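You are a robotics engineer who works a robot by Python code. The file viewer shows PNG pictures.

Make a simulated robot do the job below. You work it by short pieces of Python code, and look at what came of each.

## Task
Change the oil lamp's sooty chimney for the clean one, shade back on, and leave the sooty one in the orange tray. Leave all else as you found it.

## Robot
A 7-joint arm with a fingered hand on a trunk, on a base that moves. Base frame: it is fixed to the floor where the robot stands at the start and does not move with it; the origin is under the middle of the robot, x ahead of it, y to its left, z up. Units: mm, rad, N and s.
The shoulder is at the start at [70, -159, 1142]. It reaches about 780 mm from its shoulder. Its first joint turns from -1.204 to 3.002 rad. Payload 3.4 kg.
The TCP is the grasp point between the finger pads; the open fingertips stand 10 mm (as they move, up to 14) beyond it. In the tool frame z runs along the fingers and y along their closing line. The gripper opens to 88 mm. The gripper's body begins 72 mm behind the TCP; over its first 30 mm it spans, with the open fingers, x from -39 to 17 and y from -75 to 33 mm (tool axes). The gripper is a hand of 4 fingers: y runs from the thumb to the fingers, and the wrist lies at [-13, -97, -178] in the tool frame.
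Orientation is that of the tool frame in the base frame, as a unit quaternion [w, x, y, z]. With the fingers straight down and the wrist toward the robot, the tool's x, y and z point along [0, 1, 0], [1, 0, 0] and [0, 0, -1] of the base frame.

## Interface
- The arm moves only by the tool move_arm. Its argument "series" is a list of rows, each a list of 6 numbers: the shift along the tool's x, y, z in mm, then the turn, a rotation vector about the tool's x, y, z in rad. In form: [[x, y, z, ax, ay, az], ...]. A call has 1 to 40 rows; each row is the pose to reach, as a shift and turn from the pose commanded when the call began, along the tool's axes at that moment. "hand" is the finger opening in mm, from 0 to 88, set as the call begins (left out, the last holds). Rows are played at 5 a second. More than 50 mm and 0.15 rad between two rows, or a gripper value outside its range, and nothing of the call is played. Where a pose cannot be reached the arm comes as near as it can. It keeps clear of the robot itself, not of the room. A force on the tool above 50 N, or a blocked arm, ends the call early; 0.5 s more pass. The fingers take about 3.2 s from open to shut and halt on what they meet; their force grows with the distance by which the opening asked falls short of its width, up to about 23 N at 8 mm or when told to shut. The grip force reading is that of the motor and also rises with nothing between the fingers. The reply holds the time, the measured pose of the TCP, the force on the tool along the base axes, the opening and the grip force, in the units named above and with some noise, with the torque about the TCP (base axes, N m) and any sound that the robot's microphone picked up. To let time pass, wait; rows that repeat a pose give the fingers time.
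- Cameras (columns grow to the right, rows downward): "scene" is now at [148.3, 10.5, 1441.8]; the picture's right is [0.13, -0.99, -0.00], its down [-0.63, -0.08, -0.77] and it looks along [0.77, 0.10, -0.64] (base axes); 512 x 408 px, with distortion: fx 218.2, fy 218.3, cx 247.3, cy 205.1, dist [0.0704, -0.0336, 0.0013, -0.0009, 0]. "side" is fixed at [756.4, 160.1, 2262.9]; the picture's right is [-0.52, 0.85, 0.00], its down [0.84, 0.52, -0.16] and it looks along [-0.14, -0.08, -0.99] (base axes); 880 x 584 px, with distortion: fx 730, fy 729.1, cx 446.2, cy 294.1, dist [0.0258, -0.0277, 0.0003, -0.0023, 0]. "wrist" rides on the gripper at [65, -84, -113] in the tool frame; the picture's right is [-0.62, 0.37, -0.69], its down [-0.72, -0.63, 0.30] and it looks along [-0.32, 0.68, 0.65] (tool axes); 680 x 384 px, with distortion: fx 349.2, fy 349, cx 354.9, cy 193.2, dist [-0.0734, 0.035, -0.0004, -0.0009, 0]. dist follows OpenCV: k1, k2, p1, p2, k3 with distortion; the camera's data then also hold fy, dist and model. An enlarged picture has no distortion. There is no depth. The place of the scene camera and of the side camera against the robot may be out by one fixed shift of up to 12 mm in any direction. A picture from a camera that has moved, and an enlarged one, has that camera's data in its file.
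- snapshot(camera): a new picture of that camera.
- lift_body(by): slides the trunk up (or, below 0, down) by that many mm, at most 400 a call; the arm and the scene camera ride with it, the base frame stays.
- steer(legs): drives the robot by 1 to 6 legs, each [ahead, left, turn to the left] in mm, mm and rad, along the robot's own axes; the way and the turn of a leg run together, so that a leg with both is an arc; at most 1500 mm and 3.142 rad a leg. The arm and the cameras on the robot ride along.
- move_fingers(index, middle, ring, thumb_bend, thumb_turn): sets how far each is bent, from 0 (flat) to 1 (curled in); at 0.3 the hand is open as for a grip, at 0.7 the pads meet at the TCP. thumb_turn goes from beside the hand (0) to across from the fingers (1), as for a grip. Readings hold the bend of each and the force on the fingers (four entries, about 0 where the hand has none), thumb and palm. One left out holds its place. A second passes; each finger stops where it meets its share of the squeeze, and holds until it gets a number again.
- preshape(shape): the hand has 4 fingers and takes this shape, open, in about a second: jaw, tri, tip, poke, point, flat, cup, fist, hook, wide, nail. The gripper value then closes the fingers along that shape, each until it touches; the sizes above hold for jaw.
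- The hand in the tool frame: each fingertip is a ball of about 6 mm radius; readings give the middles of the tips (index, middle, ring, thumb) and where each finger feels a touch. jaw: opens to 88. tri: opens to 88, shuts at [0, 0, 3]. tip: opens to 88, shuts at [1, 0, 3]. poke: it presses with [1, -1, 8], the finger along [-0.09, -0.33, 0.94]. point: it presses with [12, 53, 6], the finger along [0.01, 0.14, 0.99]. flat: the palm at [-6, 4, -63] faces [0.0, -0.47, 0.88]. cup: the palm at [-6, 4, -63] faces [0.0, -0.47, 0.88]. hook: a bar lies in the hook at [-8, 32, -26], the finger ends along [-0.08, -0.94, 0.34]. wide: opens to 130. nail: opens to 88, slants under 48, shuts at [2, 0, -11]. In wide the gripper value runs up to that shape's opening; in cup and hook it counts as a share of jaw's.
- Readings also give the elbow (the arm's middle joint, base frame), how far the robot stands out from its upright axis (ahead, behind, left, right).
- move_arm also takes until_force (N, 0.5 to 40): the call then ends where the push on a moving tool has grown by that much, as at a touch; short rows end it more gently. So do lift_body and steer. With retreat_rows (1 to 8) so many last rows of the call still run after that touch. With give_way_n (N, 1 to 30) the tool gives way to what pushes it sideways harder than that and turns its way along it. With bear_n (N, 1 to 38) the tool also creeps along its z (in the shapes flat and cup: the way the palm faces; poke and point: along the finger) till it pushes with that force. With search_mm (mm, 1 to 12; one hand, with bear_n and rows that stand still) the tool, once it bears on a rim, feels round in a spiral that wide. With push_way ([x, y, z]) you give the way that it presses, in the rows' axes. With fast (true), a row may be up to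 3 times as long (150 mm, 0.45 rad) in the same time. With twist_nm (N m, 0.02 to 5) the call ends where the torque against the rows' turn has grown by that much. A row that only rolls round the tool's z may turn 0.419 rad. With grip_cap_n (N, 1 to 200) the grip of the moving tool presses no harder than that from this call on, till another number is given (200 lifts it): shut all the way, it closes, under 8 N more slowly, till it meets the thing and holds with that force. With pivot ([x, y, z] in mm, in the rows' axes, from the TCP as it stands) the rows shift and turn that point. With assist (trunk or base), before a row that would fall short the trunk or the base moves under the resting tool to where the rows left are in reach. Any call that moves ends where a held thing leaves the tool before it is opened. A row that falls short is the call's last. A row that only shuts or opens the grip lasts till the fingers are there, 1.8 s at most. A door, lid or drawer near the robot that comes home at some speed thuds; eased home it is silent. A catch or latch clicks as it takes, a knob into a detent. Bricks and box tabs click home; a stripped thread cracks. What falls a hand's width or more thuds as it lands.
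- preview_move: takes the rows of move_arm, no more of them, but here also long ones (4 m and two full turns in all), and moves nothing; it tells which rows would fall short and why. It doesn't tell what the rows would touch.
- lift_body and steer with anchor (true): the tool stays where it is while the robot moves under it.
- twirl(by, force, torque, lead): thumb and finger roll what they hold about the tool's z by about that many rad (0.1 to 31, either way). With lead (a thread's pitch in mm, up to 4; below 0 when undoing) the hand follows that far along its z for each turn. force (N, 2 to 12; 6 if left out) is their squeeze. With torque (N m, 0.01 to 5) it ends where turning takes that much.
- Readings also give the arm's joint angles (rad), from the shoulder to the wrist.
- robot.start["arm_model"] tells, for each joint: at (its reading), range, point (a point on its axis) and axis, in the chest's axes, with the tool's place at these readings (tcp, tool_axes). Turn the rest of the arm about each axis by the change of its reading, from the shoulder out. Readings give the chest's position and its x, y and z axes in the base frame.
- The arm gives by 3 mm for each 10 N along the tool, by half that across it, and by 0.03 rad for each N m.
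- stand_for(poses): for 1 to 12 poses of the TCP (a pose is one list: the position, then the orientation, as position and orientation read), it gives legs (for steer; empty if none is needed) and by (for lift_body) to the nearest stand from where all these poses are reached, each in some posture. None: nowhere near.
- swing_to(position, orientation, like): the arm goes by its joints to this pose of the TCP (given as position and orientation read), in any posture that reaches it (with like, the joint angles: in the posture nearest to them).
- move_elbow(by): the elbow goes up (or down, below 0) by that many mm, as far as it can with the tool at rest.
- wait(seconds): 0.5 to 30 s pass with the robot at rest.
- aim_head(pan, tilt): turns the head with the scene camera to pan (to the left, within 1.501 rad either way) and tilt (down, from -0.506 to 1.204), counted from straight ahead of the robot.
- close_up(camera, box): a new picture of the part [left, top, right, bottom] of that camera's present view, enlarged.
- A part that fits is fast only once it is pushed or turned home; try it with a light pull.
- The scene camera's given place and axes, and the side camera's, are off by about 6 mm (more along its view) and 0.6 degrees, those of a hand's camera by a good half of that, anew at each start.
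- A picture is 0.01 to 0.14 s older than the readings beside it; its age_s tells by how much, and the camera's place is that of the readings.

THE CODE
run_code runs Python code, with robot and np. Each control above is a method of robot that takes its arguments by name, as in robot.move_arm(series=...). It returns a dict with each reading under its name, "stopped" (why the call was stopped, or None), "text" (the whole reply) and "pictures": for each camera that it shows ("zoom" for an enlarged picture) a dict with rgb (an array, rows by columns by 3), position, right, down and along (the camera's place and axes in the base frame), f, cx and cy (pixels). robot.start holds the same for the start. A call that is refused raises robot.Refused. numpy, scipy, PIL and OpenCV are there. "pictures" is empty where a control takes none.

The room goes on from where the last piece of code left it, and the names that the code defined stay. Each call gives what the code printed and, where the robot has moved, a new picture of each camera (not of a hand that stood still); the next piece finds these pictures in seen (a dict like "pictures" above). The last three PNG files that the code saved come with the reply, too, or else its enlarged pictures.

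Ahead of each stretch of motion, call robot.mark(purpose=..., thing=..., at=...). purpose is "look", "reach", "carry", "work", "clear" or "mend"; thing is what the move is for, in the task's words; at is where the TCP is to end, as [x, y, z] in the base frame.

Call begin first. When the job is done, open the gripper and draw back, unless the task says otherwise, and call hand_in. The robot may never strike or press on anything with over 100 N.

Request:
begin()

```text
The code runs in /workdir/runs/start0.
time: 0.0
position: [383.5, -298.6, 1119.2]
orientation: [0.0, 0.707, 0.707, 0.0]
ft_force: [1.3, -0.4, 0.7]
wrist_torque: [0.01, 0.01, 0.0]
opening: 87.8
grip_force: 0.1
shape: jaw
bend: [0.3, 0.3, 0.3, 0.3, 0.97]
finger forces: [0.0, 0.0, 0.1, 0.0, 0.0, 0.0]
fingertips: [[5.2, 48.6, 2.3], [-8.7, 50.5, 2.9], [-23.1, 49.7, -0.3], [0.2, -50.4, 0.4]]
joint angles: [2.779, 1.674, 1.016, 2.217, -1.611, -1.607, 0.557]
elbow: [83.3, -437.1, 1133.6]
trunk travel left (down, up): [-765.0, 75.0]
robot x, y, heading: [-1.8, -1.3, 0.002]
stands out: [447.0, 225.0, 222.0, 507.0]
chest position: [-0.7, -1.6, 1141.3]
chest axes: [[1.0, 0.0, 0.0], [0.0, 1.0, 0.0017], [0.0, -0.0017, 1.0]]
head pan, tilt: [0.131, 0.689]
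at 0 s; pictures: scene, wrist, side
```

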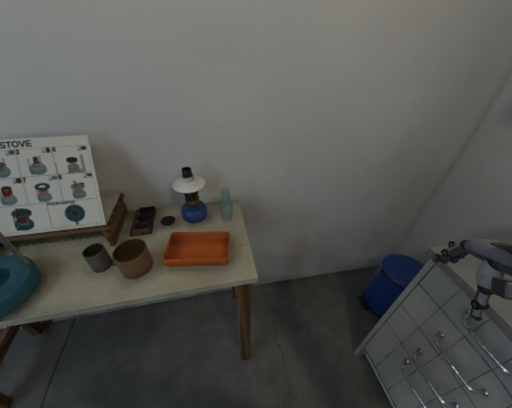

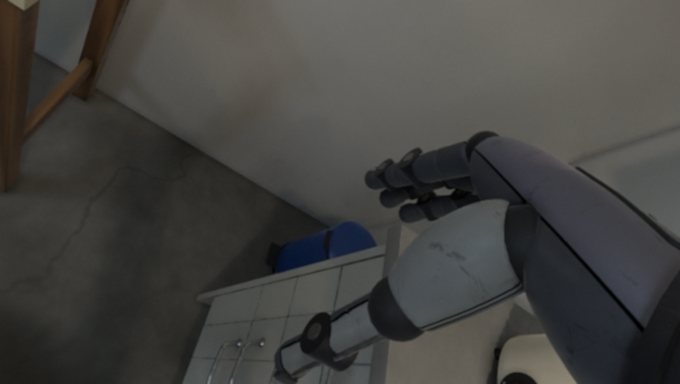

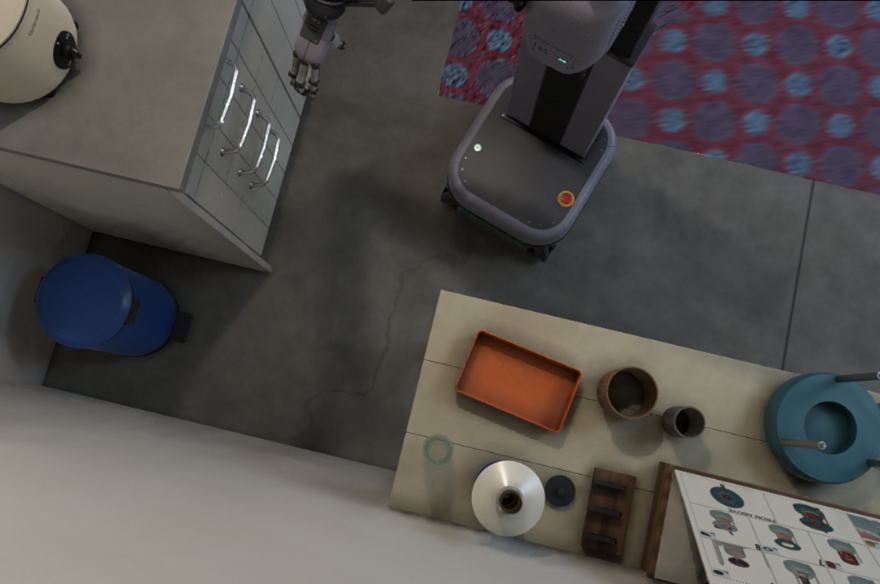

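```python
import pprint
s=robot.start
for k,v in s.items():
    if k not in('pictures','text'): print(k,v)
for k,p in s['pictures'].items():
    print(k,{a:b for a,b in p.items() if a!='rgb'})
from PIL import Image
def save(p,n): Image.fromarray(p['rgb']).save(n)
z1=robot.close_up(camera='scene',box=[160,155,250,235])['pictures']
print(z1.keys())
z1=z1['zoom'];save(z1,'z1.png')
z2=robot.close_up(camera='side',box=[410,415,590,555])['pictures']['zoom'];save(z2,'z2.png')
z3=robot.close_up(camera='scene',box=[0,125,130,245])['pictures']['zoom'];save(z3,'z3.png')
print({a:b for a,b in z1.items() if a!='rgb'},z1['rgb'].shape)
print({a:b for a,b in z2.items() if a!='rgb'},z2['rgb'].shape)
```

```text
stopped None
time 0.0
position [383.5, -298.6, 1119.2]
orientation [0.0, 0.707, 0.707, 0.0]
ft_force [1.3, -0.4, 0.7]
wrist_torque [0.01, 0.01, 0.0]
opening 87.8
grip_force 0.1
shape jaw
bend [0.3, 0.3, 0.3, 0.3, 0.97]
finger forces [0.0, 0.0, 0.1, 0.0, 0.0, 0.0]
fingertips [[5.2, 48.6, 2.3], [-8.7, 50.5, 2.9], [-23.1, 49.7, -0.3], [0.2, -50.4, 0.4]]
joint angles [2.779, 1.674, 1.016, 2.217, -1.611, -1.607, 0.557]
elbow [83.3, -437.1, 1133.6]
trunk travel left (down, up) [-765.0, 75.0]
robot x, y, heading [-1.8, -1.3, 0.002]
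stands out [447.0, 225.0, 222.0, 507.0]
chest position [-0.7, -1.6, 1141.3]
chest axes [[1.0, 0.0, 0.0], [0.0, 1.0, 0.0017], [0.0, -0.0017, 1.0]]
head pan, tilt [0.131, 0.689]
arm_model {'at': [2.77909, 1.67412, 1.01596, 2.21674, -1.61164, -1.60797, 0.55676], 'range': [[-1.15192, 2.96706], [-0.40143, 2.56563], [-2.56563, 2.56563], [0.03491, 2.51327], [-2.86234, 2.86234], [-2.00713, 2.00713], [-3.00197, 3.00197]], 'point': [[70.0, -90.2, 0.4], [70.0, -156.8, 0.5], [67.0, -240.3, -7.4], [82.4, -437.6, -8.7], [156.5, -412.2, 49.9], [286.6, -306.9, 157.1], [319.7, -307.0, 113.2]], 'axis': [[0.0, -1.0, 0.0017], [0.935, -0.0006, -0.3547], [-0.0366, -0.9948, -0.0948], [-0.6089, -0.053, 0.7915], [0.6548, 0.5297, 0.5392], [0.4226, -0.848, 0.3199], [0.6019, -0.0014, -0.7986]], 'slides': [False, False, False, False, False, False, False], 'tcp': [383.5, -294.7, -20.7], 'tool_axes': [[-0.0007, 1.0, -0.0022], [1.0, 0.0007, 0.0], [0.0, -0.0022, -1.0]]}
scene {'position': array([ 148.3,   10.5, 1441.8]), 'right': array([ 0.1302, -0.9915, -0.0017]), 'down': array([-0.63  , -0.0814, -0.7723]), 'along': array([ 0.7656,  0.1016, -0.6352]), 'f': 218.2, 'cx': 247.3, 'cy': 205.1, 'fy': 218.3, 'dist': array([ 0.0704, -0.0336,  0.0013, -0.0009,  0.    ]), 'model': 'radial', 'age_s': 0.109}
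wrist {'position': array([ 299.2, -233.4, 1232.7]), 'right': array([ 0.3699, -0.6199,  0.6921]), 'down': array([-0.6293, -0.7152, -0.3042]), 'along': array([ 0.6835, -0.323 , -0.6546]), 'f': 349.2, 'cx': 354.9, 'cy': 193.2, 'fy': 349.0, 'dist': array([-0.0734,  0.035 , -0.0004, -0.0009,  0.    ]), 'model': 'radial', 'age_s': 0.098}
side {'position': array([ 756.4,  160.1, 2262.9]), 'right': array([-0.5229,  0.8524,  0.    ]), 'down': array([ 0.8415,  0.5162, -0.1593]), 'along': array([-0.1358, -0.0833, -0.9872]), 'f': 730.0, 'cx': 446.2, 'cy': 294.1, 'fy': 729.1, 'dist': array([ 0.0258, -0.0277,  0.0003, -0.0023,  0.    ]), 'model': 'radial', 'age_s': 0.091}
dict_keys(['zoom'])
{'position': array([ 148.3,   10.5, 1441.8]), 'right': array([ 0.1302, -0.9915, -0.0017]), 'down': array([-0.63  , -0.0814, -0.7723]), 'along': array([ 0.7656,  0.1016, -0.6352]), 'f': 1120.6, 'cx': 470.5, 'cy': 256.3, 'age_s': 0.109} (410, 512, 3)
{'position': array([ 756.4,  160.1, 2262.9]), 'right': array([-0.5229,  0.8524,  0.    ]), 'down': array([ 0.8415,  0.5162, -0.1593]), 'along': array([-0.1358, -0.0833, -0.9872]), 'f': 3036.9, 'cx': 215.8, 'cy': -503.2, 'age_s': 0.091} (580, 880, 3)
at 0 s; pictures: z1.png, z2.png, z3.png
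```

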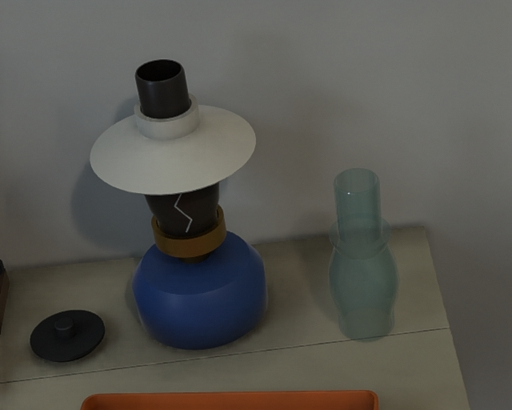

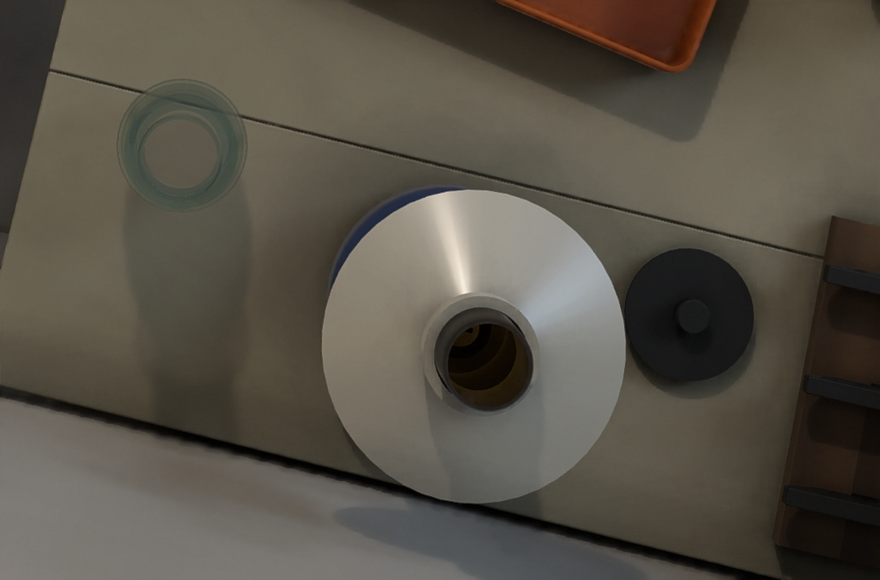

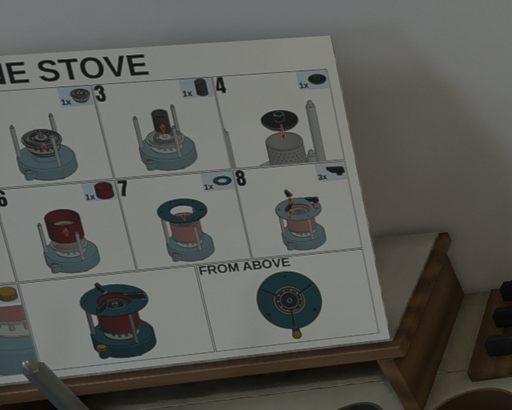

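```python
import cv2
from scipy.spatial.transform import Rotation as Rot
def ray(p,u,v):
    if 'dist' in p:
        K=np.array([[p['f'],0,p['cx']],[0,p.get('fy',p['f']),p['cy']],[0,0,1]])
        x,y=cv2.undistortPointsIter(np.array([[[u,v]]],float),K,np.array(p['dist']),None,None,(3,100,1e-9))[0,0]
    else:
        x=(u-p['cx'])/p['f'];y=(v-p['cy'])/p.get('fy',p['f'])
    d=np.array(p['right'])*x+np.array(p['down'])*y+np.array(p['along'])
    return np.array(p['position']),d/np.linalg.norm(d)
def proj(p,X):
    X=np.atleast_2d(X)-np.array(p['position'])
    x=X@np.array(p['right']);y=X@np.array(p['down']);z=X@np.array(p['along'])
    x=x/z;y=y/z
    if 'dist' in p:
        k1,k2,p1,p2,k3=p['dist'];r2=x*x+y*y;f=1+k1*r2+k2*r2*r2+k3*r2**3
        x,y=x*f+2*p1*x*y+p2*(r2+2*x*x),y*f+p1*(r2+2*y*y)+2*p2*x*y
    return np.stack([x*p['f']+p['cx'],y*p.get('fy',p['f'])+p['cy']],1)
def atz(p,u,v,z):
    o,d=ray(p,u,v);return o+d*(z-o[2])/d[2]
def tri(*rs):
    A=np.zeros((3,3));b=np.zeros(3)
    for o,d in rs:
        M=np.eye(3)-np.outer(d,d);A+=M;b+=M@o
    X=np.linalg.solve(A,b)
    return X.round(1),[round(float(np.linalg.norm(np.cross(X-o,d))),1) for o,d in rs]
def zoom(cam,box,name=None,k=1,gain=1.0):
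    z=robot.close_up(camera=cam,box=box)['pictures']['zoom']
    z=dict(z)
    if k!=1:
        z['rgb']=cv2.resize(z['rgb'],None,fx=k,fy=k,interpolation=cv2.INTER_CUBIC)
        z['f']*=k;z['cx']=(z['cx']+.5)*k-.5;z['cy']=(z['cy']+.5)*k-.5
    if name: Image.fromarray(np.clip(z['rgb']*gain,0,255).astype(np.uint8)).save(name)
    return z
print('sooty top',tri(ray(z1,160,70),ray(z2,487,366)))
print('clean top',tri(ray(z1,357,180),ray(z2,181,153)))
print('lid knob',tri(ray(z1,64,324),ray(z2,694,316)))
print('shade rim c',tri(ray(z1,173,148),ray(z2,474,346)))
P=s['pictures']
print('table corner',tri(ray(P['scene'],257,278),ray(P['side'],441,290.5)))
print('table corner back',tri(ray(z1,427,226),ray(P['side'],389,507)))
a1=zoom('scene',[165,160,215,230],'a1.png',2,1.6)
a2=zoom('scene',[205,182,245,225],'a2.png',2,1.6)
a3=zoom('side',[430,310,610,450],'a3.png',1,1.3)
```

```text
sooty top (array([ 826.1,  327.6, 1030.4]), [0.3, 0.3])
clean top (array([823. , 185.2, 947.9]), [1.4, 1.4])
lid knob (array([768.7, 426.5, 820.6]), [0.2, 0.2])
shade rim c (array([825.6, 328.8, 962.8]), [0.4, 0.4])
table corner (array([553.8,  28.3, 801.2]), [4.5, 4.5])
table corner back (array([969.8, 160.9, 792.9]), [0.1, 0.1])
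at 0 s; pictures: a1.png, a2.png, a3.png
```

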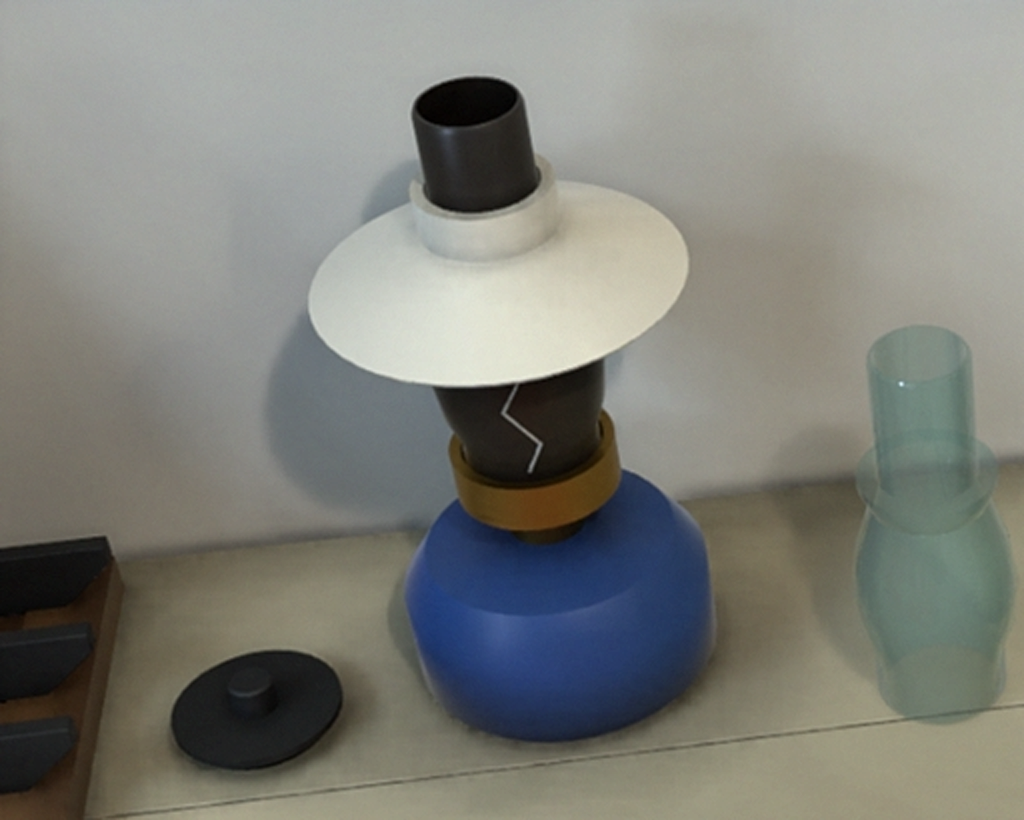

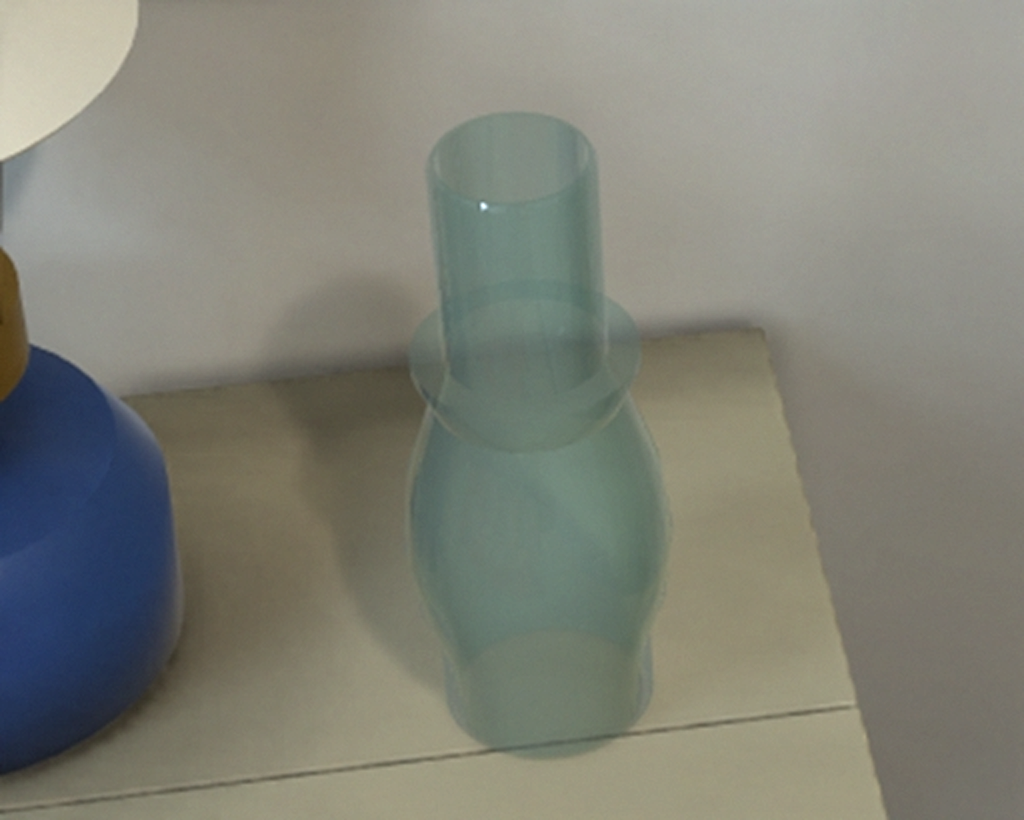

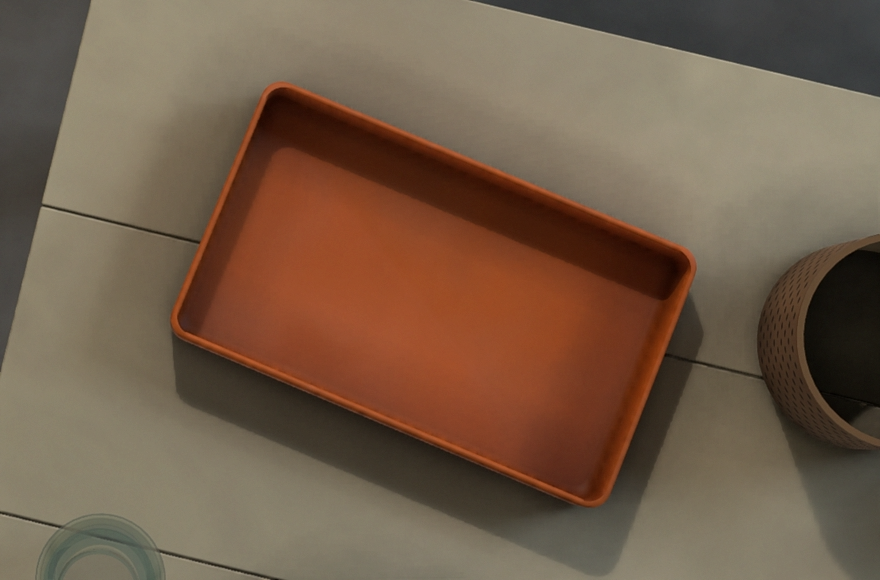

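```python
from scipy.optimize import least_squares
def circ_res(c,obs):
    r=[]
    for p,pts in obs:
        t=np.linspace(0,2*np.pi,720,endpoint=False)
        X=np.stack([c[0]+c[3]*np.cos(t),c[1]+c[3]*np.sin(t),np.full_like(t,c[2])],1)
        U=proj(p,X)
        for q in pts:
            d=np.linalg.norm(U-np.array(q),axis=1);i=d.argmin()
            tg=U[(i+1)%720]-U[i-1];n=np.array([tg[1],-tg[0]])/np.linalg.norm(tg)
            r.append((np.array(q)-U[i])@n/p['f']*np.linalg.norm(np.array(c[:3])-p['position']))
    return np.array(r)
def fitc(obs,c0,fix={}):
    c0=np.array(c0,float)
    for k,v in fix.items(): c0[k]=v
    fr=[i for i in range(4) if i not in fix]
    def f(x):
        c=c0.copy();c[fr]=x;return circ_res(c,obs)
    r=least_squares(f,c0[fr],diff_step=1e-4,x_scale=1.0);c=c0.copy();c[fr]=r.x
    return c.round(1),round(float(np.sqrt(np.mean(r.fun**2))),2)
print('shade rim',fitc([(a1,[(309,297),(689,262),(480,386),(600,186),(350,240),(370,366),(640,335)]),(z2,[(322,340),(626,350),(474,189.5),(474,503)])],[826,328,963,68]))
print('sooty top',fitc([(a1,[(412,108),(524,97),(472,76),(466,128)]),(z2,[(442,366),(532,366),(487,321),(487,411)])],[826,328,1030,18]))
print('shade neck top',fitc([(a1,[(409,191),(556,175),(485,220),(430,212),(535,203)]),(z2,[(423,352),(539,352),(481,294),(481,413)])],[826,328,990,24]))
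print('clean top',fitc([(a2,[(427,165),(598,155),(515,112),(510,206)]),(z2,[(138,153),(224,153),(181,110),(181,196)])],[823,185,948,18]))
print('clean flange',fitc([(a2,[(409,362),(641,350),(525,280),(528,448)]),(z2,[(117,145),(247,145),(181,79),(181,211)])],[823,185,900,28]))
print('clean foot',fitc([(a2,[(446,695),(654,685),(550,757),(548,628)])],[823,185,795,25],{0:823,1:185}))
print('gallery top',fitc([(a1,[(449,450),(616,430),(535,488),(480,481),(590,469)])],[826,328,890,30],{0:826,1:328}))
print('gallery bottom',fitc([(a1,[(458,497),(621,480),(535,530),(485,522),(590,513)])],[826,328,890,30],{0:826,1:328}))
print('base bottom',fitc([(a1,[(550,742),(470,727),(650,715),(700,670)])],[826,328,795,55],{0:826,1:328}))
a4=zoom('scene',[155,222,265,290],'a4.png',2,1.6)
b1=zoom('side',[415,430,460,470],'b1.png',1,1.4)
b2=zoom('side',[465,455,555,542],'b2.png',1,1.4)
```

```text
shade rim (array([825.5, 327.7, 964.5,  62.2]), 0.92)
sooty top (array([ 826.1,  327.7, 1030.2,   17.3]), 0.34)
shade neck top (array([ 824.7,  327.2, 1001.9,   23.3]), 0.22)
clean top (array([822.9, 185.3, 947.9,  17.7]), 1.23)
clean flange (array([822.4, 185.3, 894.1,  27.6]), 2.27)
clean foot (array([823. , 185. , 800.4,  22.9]), 2.43)
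gallery top (array([826. , 328. , 896.7,  28.7]), 0.46)
gallery bottom (array([826. , 328. , 879.1,  29.3]), 0.6)
base bottom (array([826. , 328. , 800. ,  52.5]), 1.25)
at 0 s; pictures: a4.png, b1.png, b2.png
```

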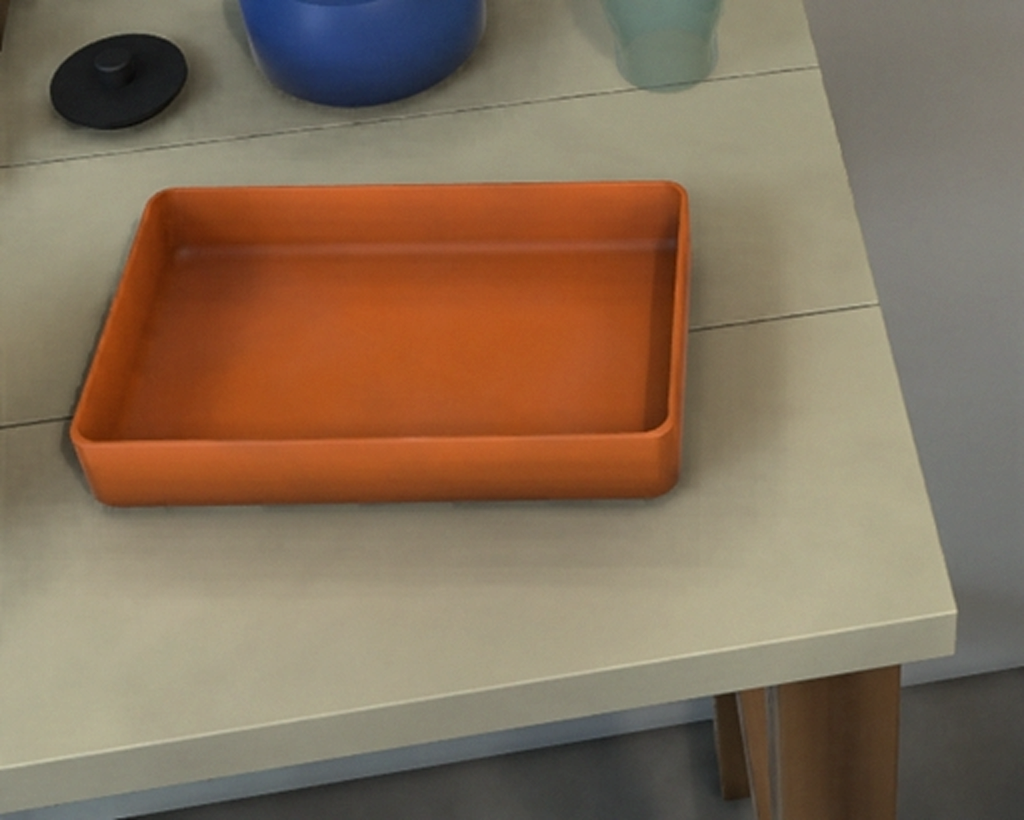

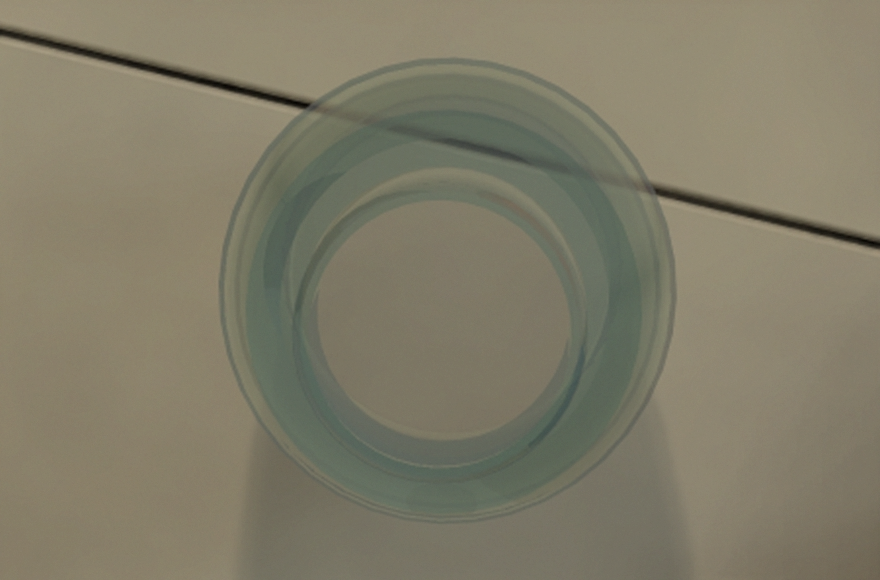

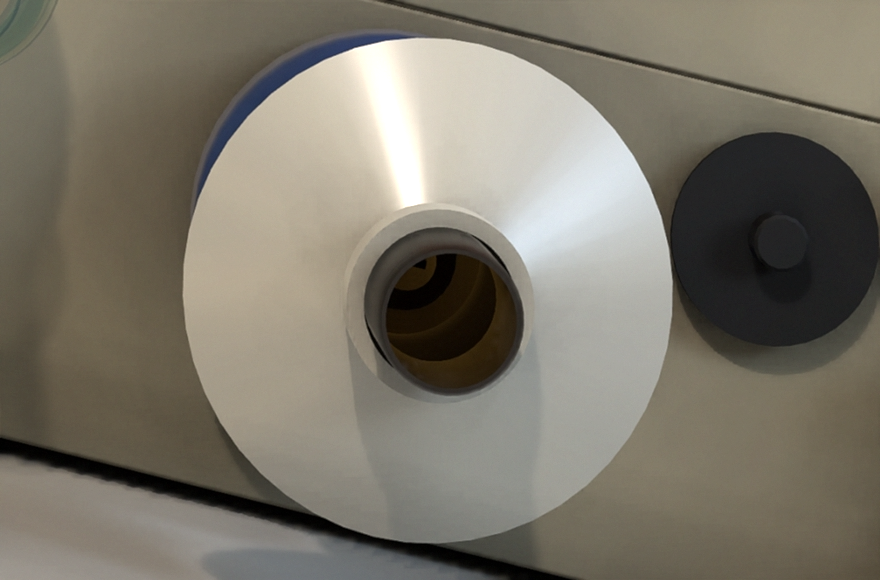

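```python
S=P['side'];C=P['scene']
for n,(u,v),(u2,v2) in [('tray FR',(672,430),(272,85)),('tray FL',(73,440),(692,255)),('tray BL',(156,192),(600,503)),('tray BR',(683,184),(174,333)),('seam1 end',(879,304),(42,206))]:
    print(n,tri(ray(a4,u,v),ray(a3,u2,v2)))
print('seam2 end',tri(ray(a4,818,67),ray(z2,49,70)))
print('corner',tri(ray(a4,956,610),ray(S,441,290.5)))
for n,uv in [('corner FR',(441,290.5)),('corner BR',(389,507)),('front edge',(790,372)),('back edge',(570,553)),('lid',(560,490))]:
    print(n,atz(S,*uv,797).round())
print('cup1',atz(S,632,393,890).round(),'cup2',atz(S,688,422,880).round())
for n,uv in [('cab corner',(270,270)),('bin pedal',(190,330)),('wall floor',(44,385)),('wall floor2',(390,468))]:
    print(n,atz(S,*uv,0).round())
print('cab top',tri(ray(C,430,250),ray(S,182,191)))
for uv in [(182,191),(240,0),(0,148)]: print(atz(S,*uv,870).round())
for uv in [(449,180),(540,243),(614,140),(500,85)]: print('base',atz(S,*uv,230).round())
print([m for m in dir(robot) if not m.startswith('_')])
```

```text
tray FR (array([588.2, 134.6, 843.1]), [1.2, 1.2])
tray FL (array([554.3, 342.4, 846.5]), [0.9, 0.9])
tray BL (array([675.2, 362.9, 843. ]), [0.2, 0.2])
tray BR (array([711.3, 155.5, 838.1]), [1.1, 1.1])
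seam1 end (array([691.3,  71.2, 800.8]), [2.9, 2.9])
seam2 end (array([830.3, 116.2, 797.3]), [3.3, 3.3])
corner (array([554.5,  27.2, 804.4]), [3.0, 3.0])
corner FR [554.  23. 797.]
corner BR [969. 161. 797.]
front edge [330. 704. 797.]
back edge [860. 503. 797.]
lid [768. 428. 797.]
cup1 [546. 437. 890.] cup2 [536. 554. 880.]
cab corner [ 669. -544.    0.]
bin pedal [ 956. -649.    0.]
wall floor [1326. -929.    0.]
wall floor2 [987. 103.   0.]
cab top (array([ 664.2, -491.5,  896. ]), [3.8, 3.8])
[ 661. -508.  870.]
[ 263. -638.  870.]
[ 776. -863.  870.]
base [ 187. -179.  230.]
base [211. 139. 230.]
base [-168.  168.  230.]
base [-140. -203.  230.]
['Refused', 'start']
at 0 s; pictures: none, as the robot has not moved
```

```python
AM=s['arm_model']
def fk(q):
    R=np.eye(3);t=np.zeros(3);pts=[]
    for i in range(7):
        p=np.array(AM['point'][i]);ax=np.array(AM['axis'][i]);ax=ax/np.linalg.norm(ax)
        pts.append(R@p+t)
        Ri=Rot.from_rotvec(ax*(q[i]-AM['at'][i])).as_matrix()
        t=t+R@(p-Ri@p);R=R@Ri
    return R@np.array(AM['tcp'])+t,R@np.array(AM['tool_axes']).T,pts
def Rdown(yaw):
    return Rot.from_euler('z',yaw).as_matrix()@np.array([[0,1,0],[1,0,0],[0,0,-1.]])
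def quat(R):
    x,y,z,w=Rot.from_matrix(R).as_quat();return [w,x,y,z]
def Rq(q): return Rot.from_quat([q[1],q[2],q[3],q[0]]).as_matrix()
rg=np.array(AM['range'])
def ik(p,R,q0):
    def f(q):
        a,b,_=fk(q);return np.r_[a-p,300*Rot.from_matrix(R.T@b).as_rotvec(),2*(q-q0)]
    r=least_squares(f,np.clip(q0,rg[:,0]+.01,rg[:,1]-.01),bounds=(rg[:,0],rg[:,1]))
    return r.x,np.linalg.norm(r.fun[:6])
A=np.array([.95,.312,0]);B=np.array([-.312,.95,0]);O=np.array([554,23,0.])
T={'lampHi':[826,328,1090],'lamp':[826,328,1020],'clean':[823,185,938],'cleanHi':[823,185,1080],'tray':[632,249,940],'trayHi':[632,249,1050]}
for (a,b,h) in [(-270,250,.317),(-270,320,.317)]:
  base=O+A*a+B*b;base[2]=1141;Rb=Rot.from_euler('z',h).as_matrix()
  print('base',base)
  for yaw in [0.4,0.8,1.2]:
    print(' yaw',yaw)
    for n,p in T.items():
        q,e=ik(Rb.T@(np.array(p)-base),Rdown(yaw+.317-h),np.array(AM['at']))
        print('   ',n,q.round(2),round(e,1),fk(q)[2][3].round())
print(robot.stand_for(poses=[list(p)+quat(Rdown(1.1)) for p in T.values()])['text'])
```

```text
base [ 219.5   176.26 1141.  ]
 yaw 0.4
    lampHi [ 2.03  0.51  1.26  1.3  -1.41 -1.    0.4 ] 0.1 [ 305. -270.  106.]
    lamp [ 1.93  0.54  1.2   1.39 -1.52 -0.87  0.49] 0.0 [ 311. -278.   80.]
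    clean [ 1.92  0.96  1.02  1.66 -1.6  -0.67  0.35] 0.0 [ 246. -371.   49.]
    cleanHi [ 2.15  0.94  1.14  1.58 -1.37 -0.99  0.22] 0.0 [ 233. -366.   93.]
    tray [ 1.99  0.98  1.04  2.38 -2.17 -0.97  1.22] 0.0 [ 237. -375.   59.]
    trayHi [ 2.33  0.98  1.11  2.33 -1.69 -1.04  1.01] 0.0 [ 208. -374.  113.]
 yaw 0.8
    lampHi [ 1.92  0.51  1.4   1.14 -1.17 -1.06 -0.2 ] 0.1 [ 314. -269.   83.]
    lamp [ 1.81  0.55  1.35  1.24 -1.24 -0.92 -0.18] 0.1 [ 317. -280.   55.]
    clean [ 1.76  0.96  1.21  1.49 -1.18 -0.78 -0.43] 0.1 [ 251. -370.   26.]
    cleanHi [ 2.01  0.92  1.29  1.41 -1.09 -1.08 -0.38] 0.1 [ 246. -363.   76.]
    tray [ 2.03  1.04  0.98  2.29 -1.87 -0.7   0.58] 0.0 [ 222. -386.   59.]
    trayHi [ 2.28  1.05  1.11  2.25 -1.43 -0.89  0.39] 0.0 [ 201. -387.   97.]
 yaw 1.2
    lampHi [ 1.82  0.4   1.54  0.85 -1.01 -1.29 -0.76] 0.1 [ 331. -240.   65.]
    lamp [ 1.7   0.46  1.51  0.97 -1.04 -1.15 -0.78] 0.1 [ 331. -256.   34.]
    clean [ 1.63  0.87  1.39  1.25 -0.95 -1.05 -1.01] 0.1 [ 271. -353.    7.]
    cleanHi [ 1.89  0.82  1.43  1.16 -0.92 -1.32 -0.89] 0.1 [ 272. -342.   63.]
    tray [ 1.94  1.05  1.07  2.15 -1.37 -0.69 -0.23] 0.0 [ 225. -387.   46.]
    trayHi [ 2.14  1.05  1.22  2.11 -1.11 -0.93 -0.24] 0.0 [ 211. -387.   80.]
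base [ 197.66  242.76 1141.  ]
 yaw 0.4
    lampHi [ 2.04  0.67  1.24  1.33 -1.36 -1.    0.25] 0.1 [ 285. -309.   99.]
    lamp [ 1.95  0.7   1.18  1.41 -1.46 -0.86  0.32] 0.0 [ 289. -317.   75.]
    clean [ 1.92  1.07  1.02  1.57 -1.42 -0.68  0.04] 0.1 [ 221. -391.   40.]
    cleanHi [ 2.16  1.04  1.13  1.49 -1.29 -1.02 -0.01] 0.0 [ 213. -385.   81.]
    tray [ 2.15  1.25  0.86  2.39 -2.08 -0.87  0.92] 0.0 [ 170. -416.   44.]
    trayHi [ 2.44  1.24  0.98  2.34 -1.63 -1.06  0.73] 0.0 [ 155. -414.   77.]
 yaw 0.8
    lampHi [ 1.92  0.65  1.39  1.14 -1.12 -1.1  -0.35] 0.1 [ 297. -303.   78.]
    lamp [ 1.82  0.69  1.35  1.24 -1.17 -0.95 -0.34] 0.1 [ 297. -314.   51.]
    clean [ 1.75  1.04  1.23  1.37 -1.05 -0.86 -0.68] 0.1 [ 233. -385.   20.]
    cleanHi [ 2.01  1.    1.28  1.28 -1.03 -1.16 -0.58] 0.1 [ 232. -376.   68.]
    tray [ 2.17  1.28  0.83  2.28 -1.67 -0.71  0.2 ] 0.0 [ 163. -419.   41.]
    trayHi [ 2.39  1.28  1.    2.23 -1.33 -0.97  0.11] 0.0 [ 152. -418.   66.]
 yaw 1.2
    lampHi [ 1.82  0.52  1.53  0.82 -0.97 -1.36 -0.89] 0.1 [ 320. -270.   63.]
    lamp [ 1.71  0.58  1.51  0.94 -0.99 -1.22 -0.91] 0.1 [ 318. -286.   33.]
    clean [ 1.62  0.92  1.39  1.09 -0.88 -1.17 -1.2 ] 0.1 [ 261. -363.    5.]
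    cleanHi [ 1.88  0.86  1.43  0.99 -0.89 -1.44 -1.06] 0.1 [ 265. -351.   59.]
    tray [ 2.03  1.25  0.98  2.12 -1.21 -0.78 -0.54] 0.1 [ 176. -415.   35.]
    trayHi [ 2.24  1.24  1.11  2.08 -1.03 -1.04 -0.47] 0.0 [ 168. -413.   62.]
legs: [[300.0, 300.0, 0.0]]
by: 0.0
at 0 s; pictures: scene, wrist, side
```

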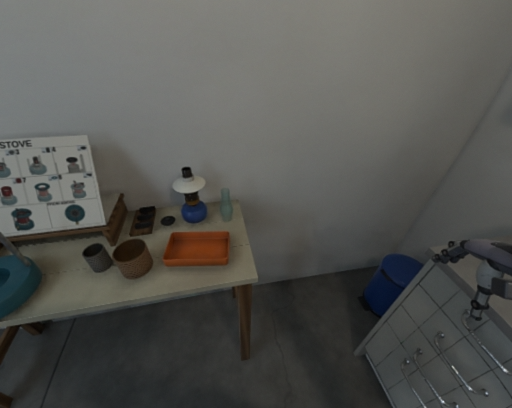

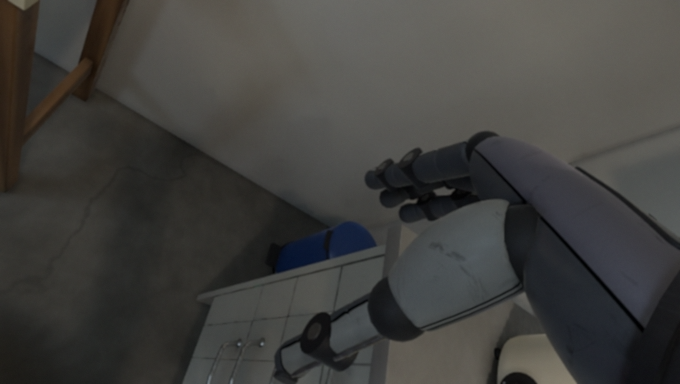

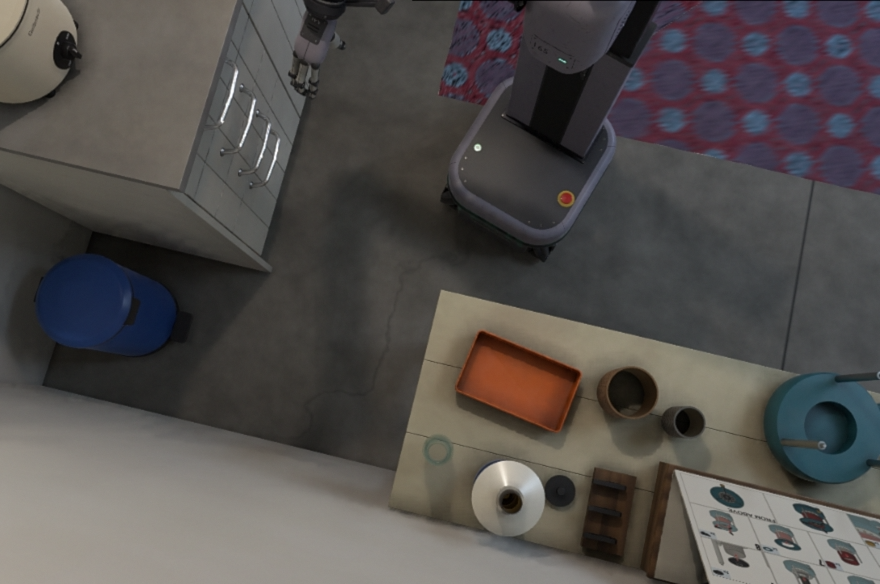

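```python
h=.315;d=np.array([221,177.5])
V=np.array([[np.sin(h),-(1-np.cos(h))],[1-np.cos(h),np.sin(h)]])/h
v=np.linalg.solve(V,d);print(v)
end=np.array([219,176,0])+Rot.from_euler('z',.317).apply([385,-298,1119])
robot.mark(purpose='reach',thing='sooty chimney',at=end.round().tolist())
r=robot.steer(legs=[[float(v[0]),float(v[1]),h]])
print(r['text'])
```

```text
[247.12582704 141.22236391]
time: 2.4
position: [680.2, 16.5, 1120.9]
orientation: [0.0, 0.587, 0.81, 0.0]
ft_force: [0.9, -1.1, -0.5]
wrist_torque: [0.0, 0.02, -0.01]
opening: 87.6
grip_force: 0.0
shape: jaw
bend: [0.3, 0.3, 0.3, 0.3, 0.97]
finger forces: [0.0, 0.1, 0.0, 0.0, 0.0, 0.0]
fingertips: [[5.2, 48.6, 2.3], [-8.7, 50.5, 2.9], [-23.1, 49.7, -0.3], [0.2, -50.4, 0.4]]
joint angles: [2.779, 1.674, 1.016, 2.217, -1.611, -1.607, 0.557]
elbow: [441.0, -212.9, 1133.7]
trunk travel left (down, up): [-765.0, 75.0]
robot x, y, heading: [222.2, 178.5, 0.317]
stands out: [448.0, 254.0, 263.0, 506.0]
chest position: [223.5, 178.0, 1142.2]
chest axes: [[0.9503, 0.3113, -0.0004], [-0.3113, 0.9503, 0.0014], [0.0008, -0.0012, 1.0]]
head pan, tilt: [0.131, 0.688]
at 2 s; pictures: scene, wrist, side
```

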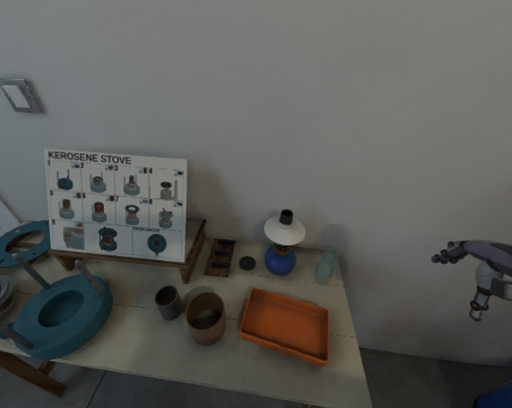

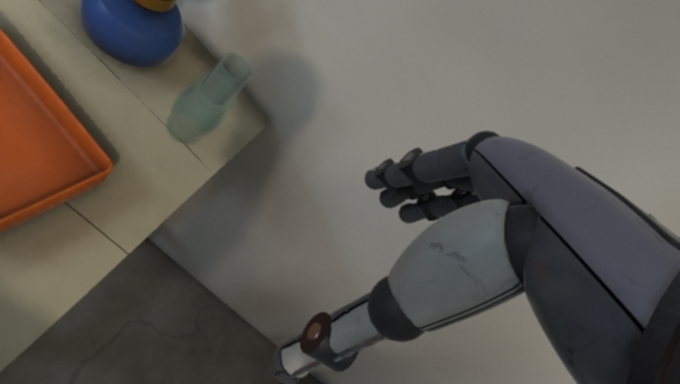

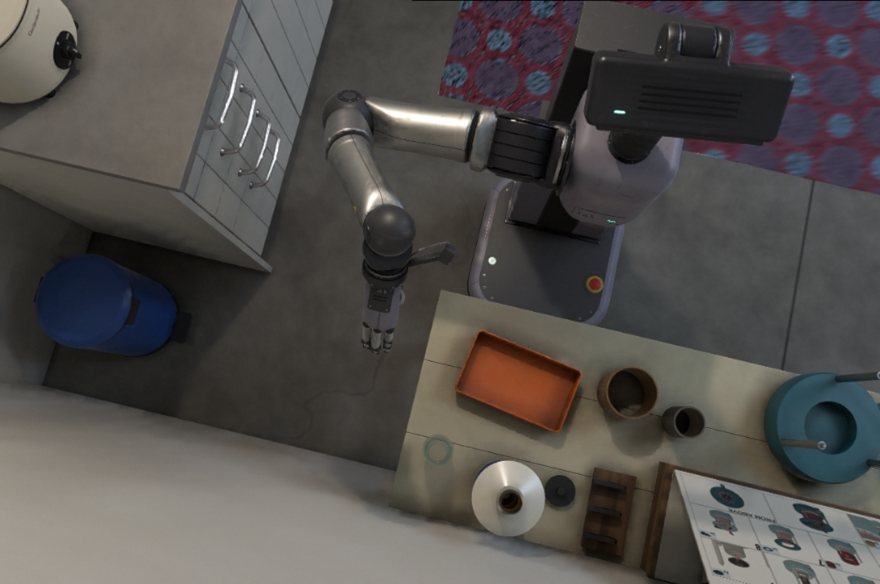

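```python
P1=dict(seen);r1=r
c1=zoom('scene',[250,203,340,290],'c1.png',2,1.7)
c2=zoom('wrist',[70,0,290,160],'c2.png',2,1.5)
c3=zoom('scene',[420,230,511,330],'c3.png',2,1.7)
c4=zoom('side',[330,280,430,365],None,1,1.7)
```

```text
at 2 s; pictures: c1.png, c2.png, c3.png
```

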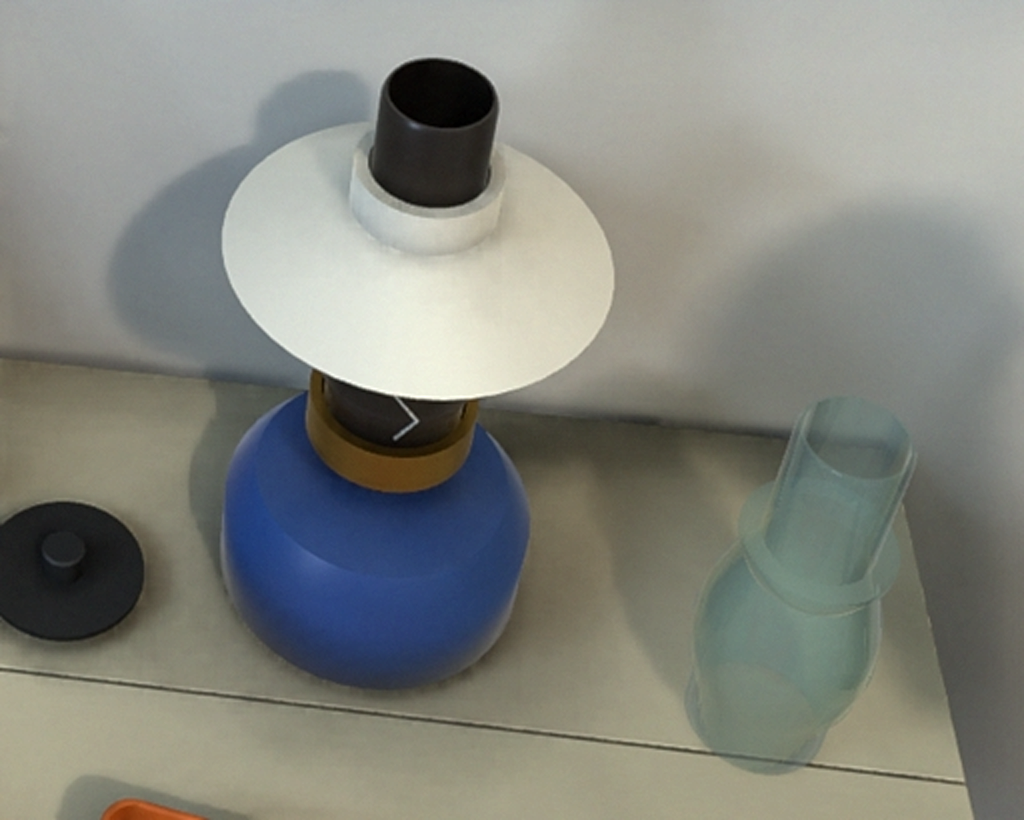

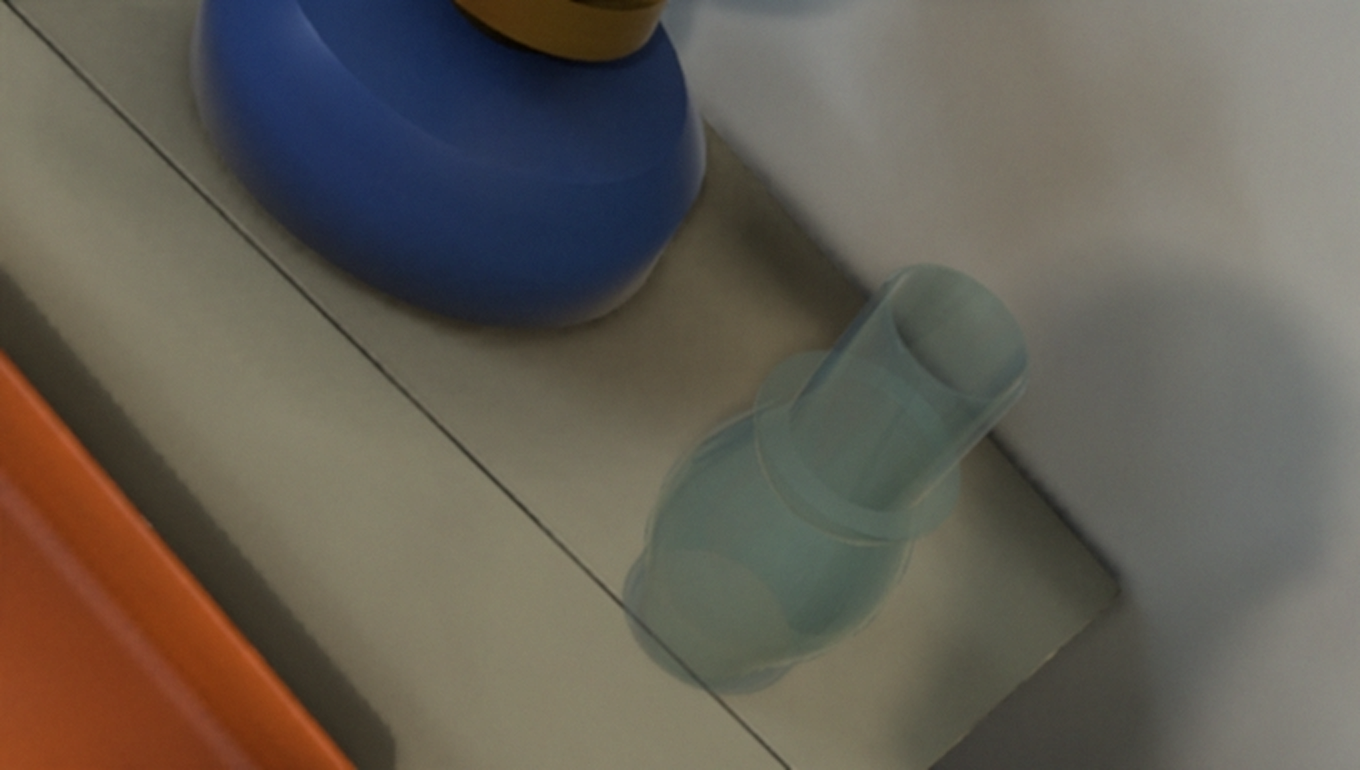

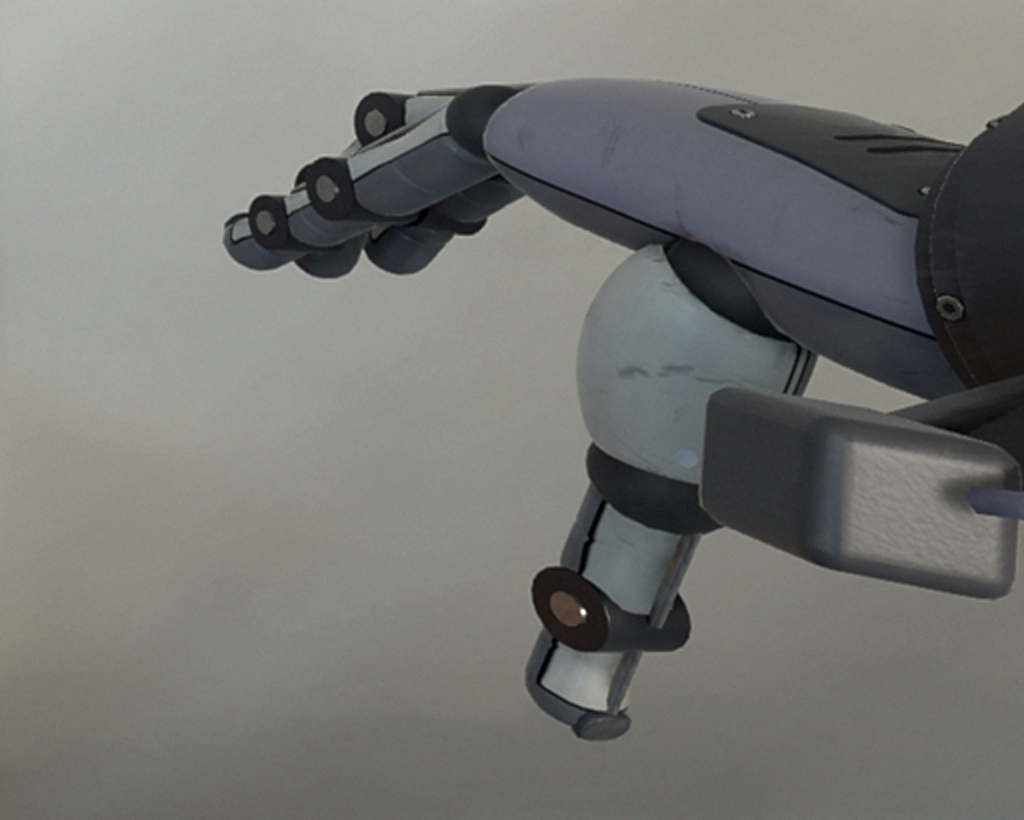

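```python
print('sooty top',tri(ray(c1,440,94),ray(a1,468,102),ray(z2,487,366)))
print('clean top',tri(ray(c1,858,439),ray(a2,513,159),ray(z2,180,157),ray(c2,958,334)))
print('corner',tri(ray(c2,1120,590),ray(a2,765,332),ray(S,389,507)))
cmd={'p':np.array(r['position']),'R':Rq(r['orientation'])}
def rows_for(poses):
    p0,R0=cmd['p'],cmd['R']
    return [[float(x) for x in np.r_[R0.T@(np.array(p)-p0),Rot.from_matrix(R0.T@R).as_rotvec()]] for p,R in poses]
def path(way,R1=None,step=35,rstep=.11,rnd=0,ease=True):
    p0,R0=cmd['p'],cmd['R'];R1=R0 if R1 is None else R1
    W=[p0]+[np.array(w,float) for w in way]
    pts=[W[0]]
    for i in range(1,len(W)-1):
        a,b,c=W[i-1],W[i],W[i+1]
        k1=min(rnd,np.linalg.norm(a-b)/2);k2=min(rnd,np.linalg.norm(c-b)/2)
        u=b+(a-b)/np.linalg.norm(a-b)*k1;w=b+(c-b)/np.linalg.norm(c-b)*k2
        for t in np.linspace(0,1,12): pts.append((1-t)**2*u+2*t*(1-t)*b+t*t*w)
    pts.append(W[-1]);pts=np.array(pts)
    L=np.r_[0,np.cumsum(np.linalg.norm(np.diff(pts,axis=0),axis=1)+1e-9)]
    rv=Rot.from_matrix(R0.T@R1).as_rotvec()
    n=int(np.ceil(max(L[-1]/step,np.linalg.norm(rv)/rstep,1e-3)*(1.3 if ease else 1)))
    t=np.arange(1,n+1)/n
    sfrac=.5*t+.5*(3*t*t-2*t**3) if ease else t
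    return [(np.array([np.interp(x*L[-1],L,pts[:,k]) for k in range(3)]),R0@Rot.from_rotvec(rv*x).as_matrix()) for x in sfrac]
def brief(r):
    for k in ['stopped','time','position','orientation','ft_force','wrist_torque','opening','grip_force','finger forces','fingertips','joint angles']:
        print(k,r.get(k))
    for k in r:
        if k not in s and k!='pictures': print(k,r[k])
def go(poses,**kw):
    r=robot.move_arm(series=rows_for(poses),**kw)
    if r['stopped'] is None: cmd['p'],cmd['R']=np.array(poses[-1][0]),poses[-1][1]
    else: cmd['p'],cmd['R']=np.array(r['position']),Rq(r['orientation'])
    brief(r);return r
YAW=0.317+0.65;RG=Rdown(YAW)
ps=path([[822,318,1075]],RG,step=40)
print(robot.preview_move(series=rows_for(ps))['text'])
robot.mark(purpose='reach',thing='sooty chimney',at=[826,328,1020])
r=robot.preshape(shape='tri');brief(r)
r=go(ps,hand=62)
```

```text
sooty top (array([ 826.7,  330.5, 1030.5]), [5.3, 2.7, 2.8])
clean top (array([826.6, 189.4, 949.3]), [5.8, 4.3, 5.4, 6.5])
corner (array([969.6, 163.2, 798.9]), [6.9, 5.7, 2.4])
every row is in reach
fingertips at the last pose, as now bent (base frame): [[845.0, 361.0, 1073.0], [857.0, 354.0, 1072.0], [869.0, 346.0, 1075.0], [793.0, 277.0, 1074.0]]
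stopped None
time 3.3
position [679.9, 16.0, 1121.1]
orientation [0.0, 0.587, 0.81, 0.0]
ft_force [0.8, 1.0, 0.6]
wrist_torque [0.0, -0.05, -0.01]
opening 86.3
grip_force 0.1
finger forces [0.1, 0.0, 0.0, 0.1, 0.0, 0.0]
fingertips [[6.6, 49.4, 2.0], [-7.7, 48.5, 3.5], [-20.8, -6.5, -42.3], [0.2, -50.4, 0.4]]
joint angles [2.779, 1.674, 1.016, 2.217, -1.611, -1.607, 0.557]
stopped None
time 6.7
position [820.9, 316.7, 1074.1]
orientation [-0.002, 0.297, 0.955, -0.001]
ft_force [0.7, -0.6, 0.6]
wrist_torque [-0.01, 0.02, -0.01]
opening 64.4
grip_force 0.1
finger forces [0.0, 0.0, 0.1, 0.0, 0.0, 0.0]
fingertips [[7.6, 37.7, 3.6], [-7.4, 37.4, 3.3], [-21.1, -5.9, -45.8], [0.0, -37.0, 2.8]]
joint angles [2.046, 0.564, 1.18, 1.325, -1.176, -0.911, 0.035]
joints allow a turn about the tool's z of [2.094, -0.873]
at 7 s; pictures: scene, wrist, side
```

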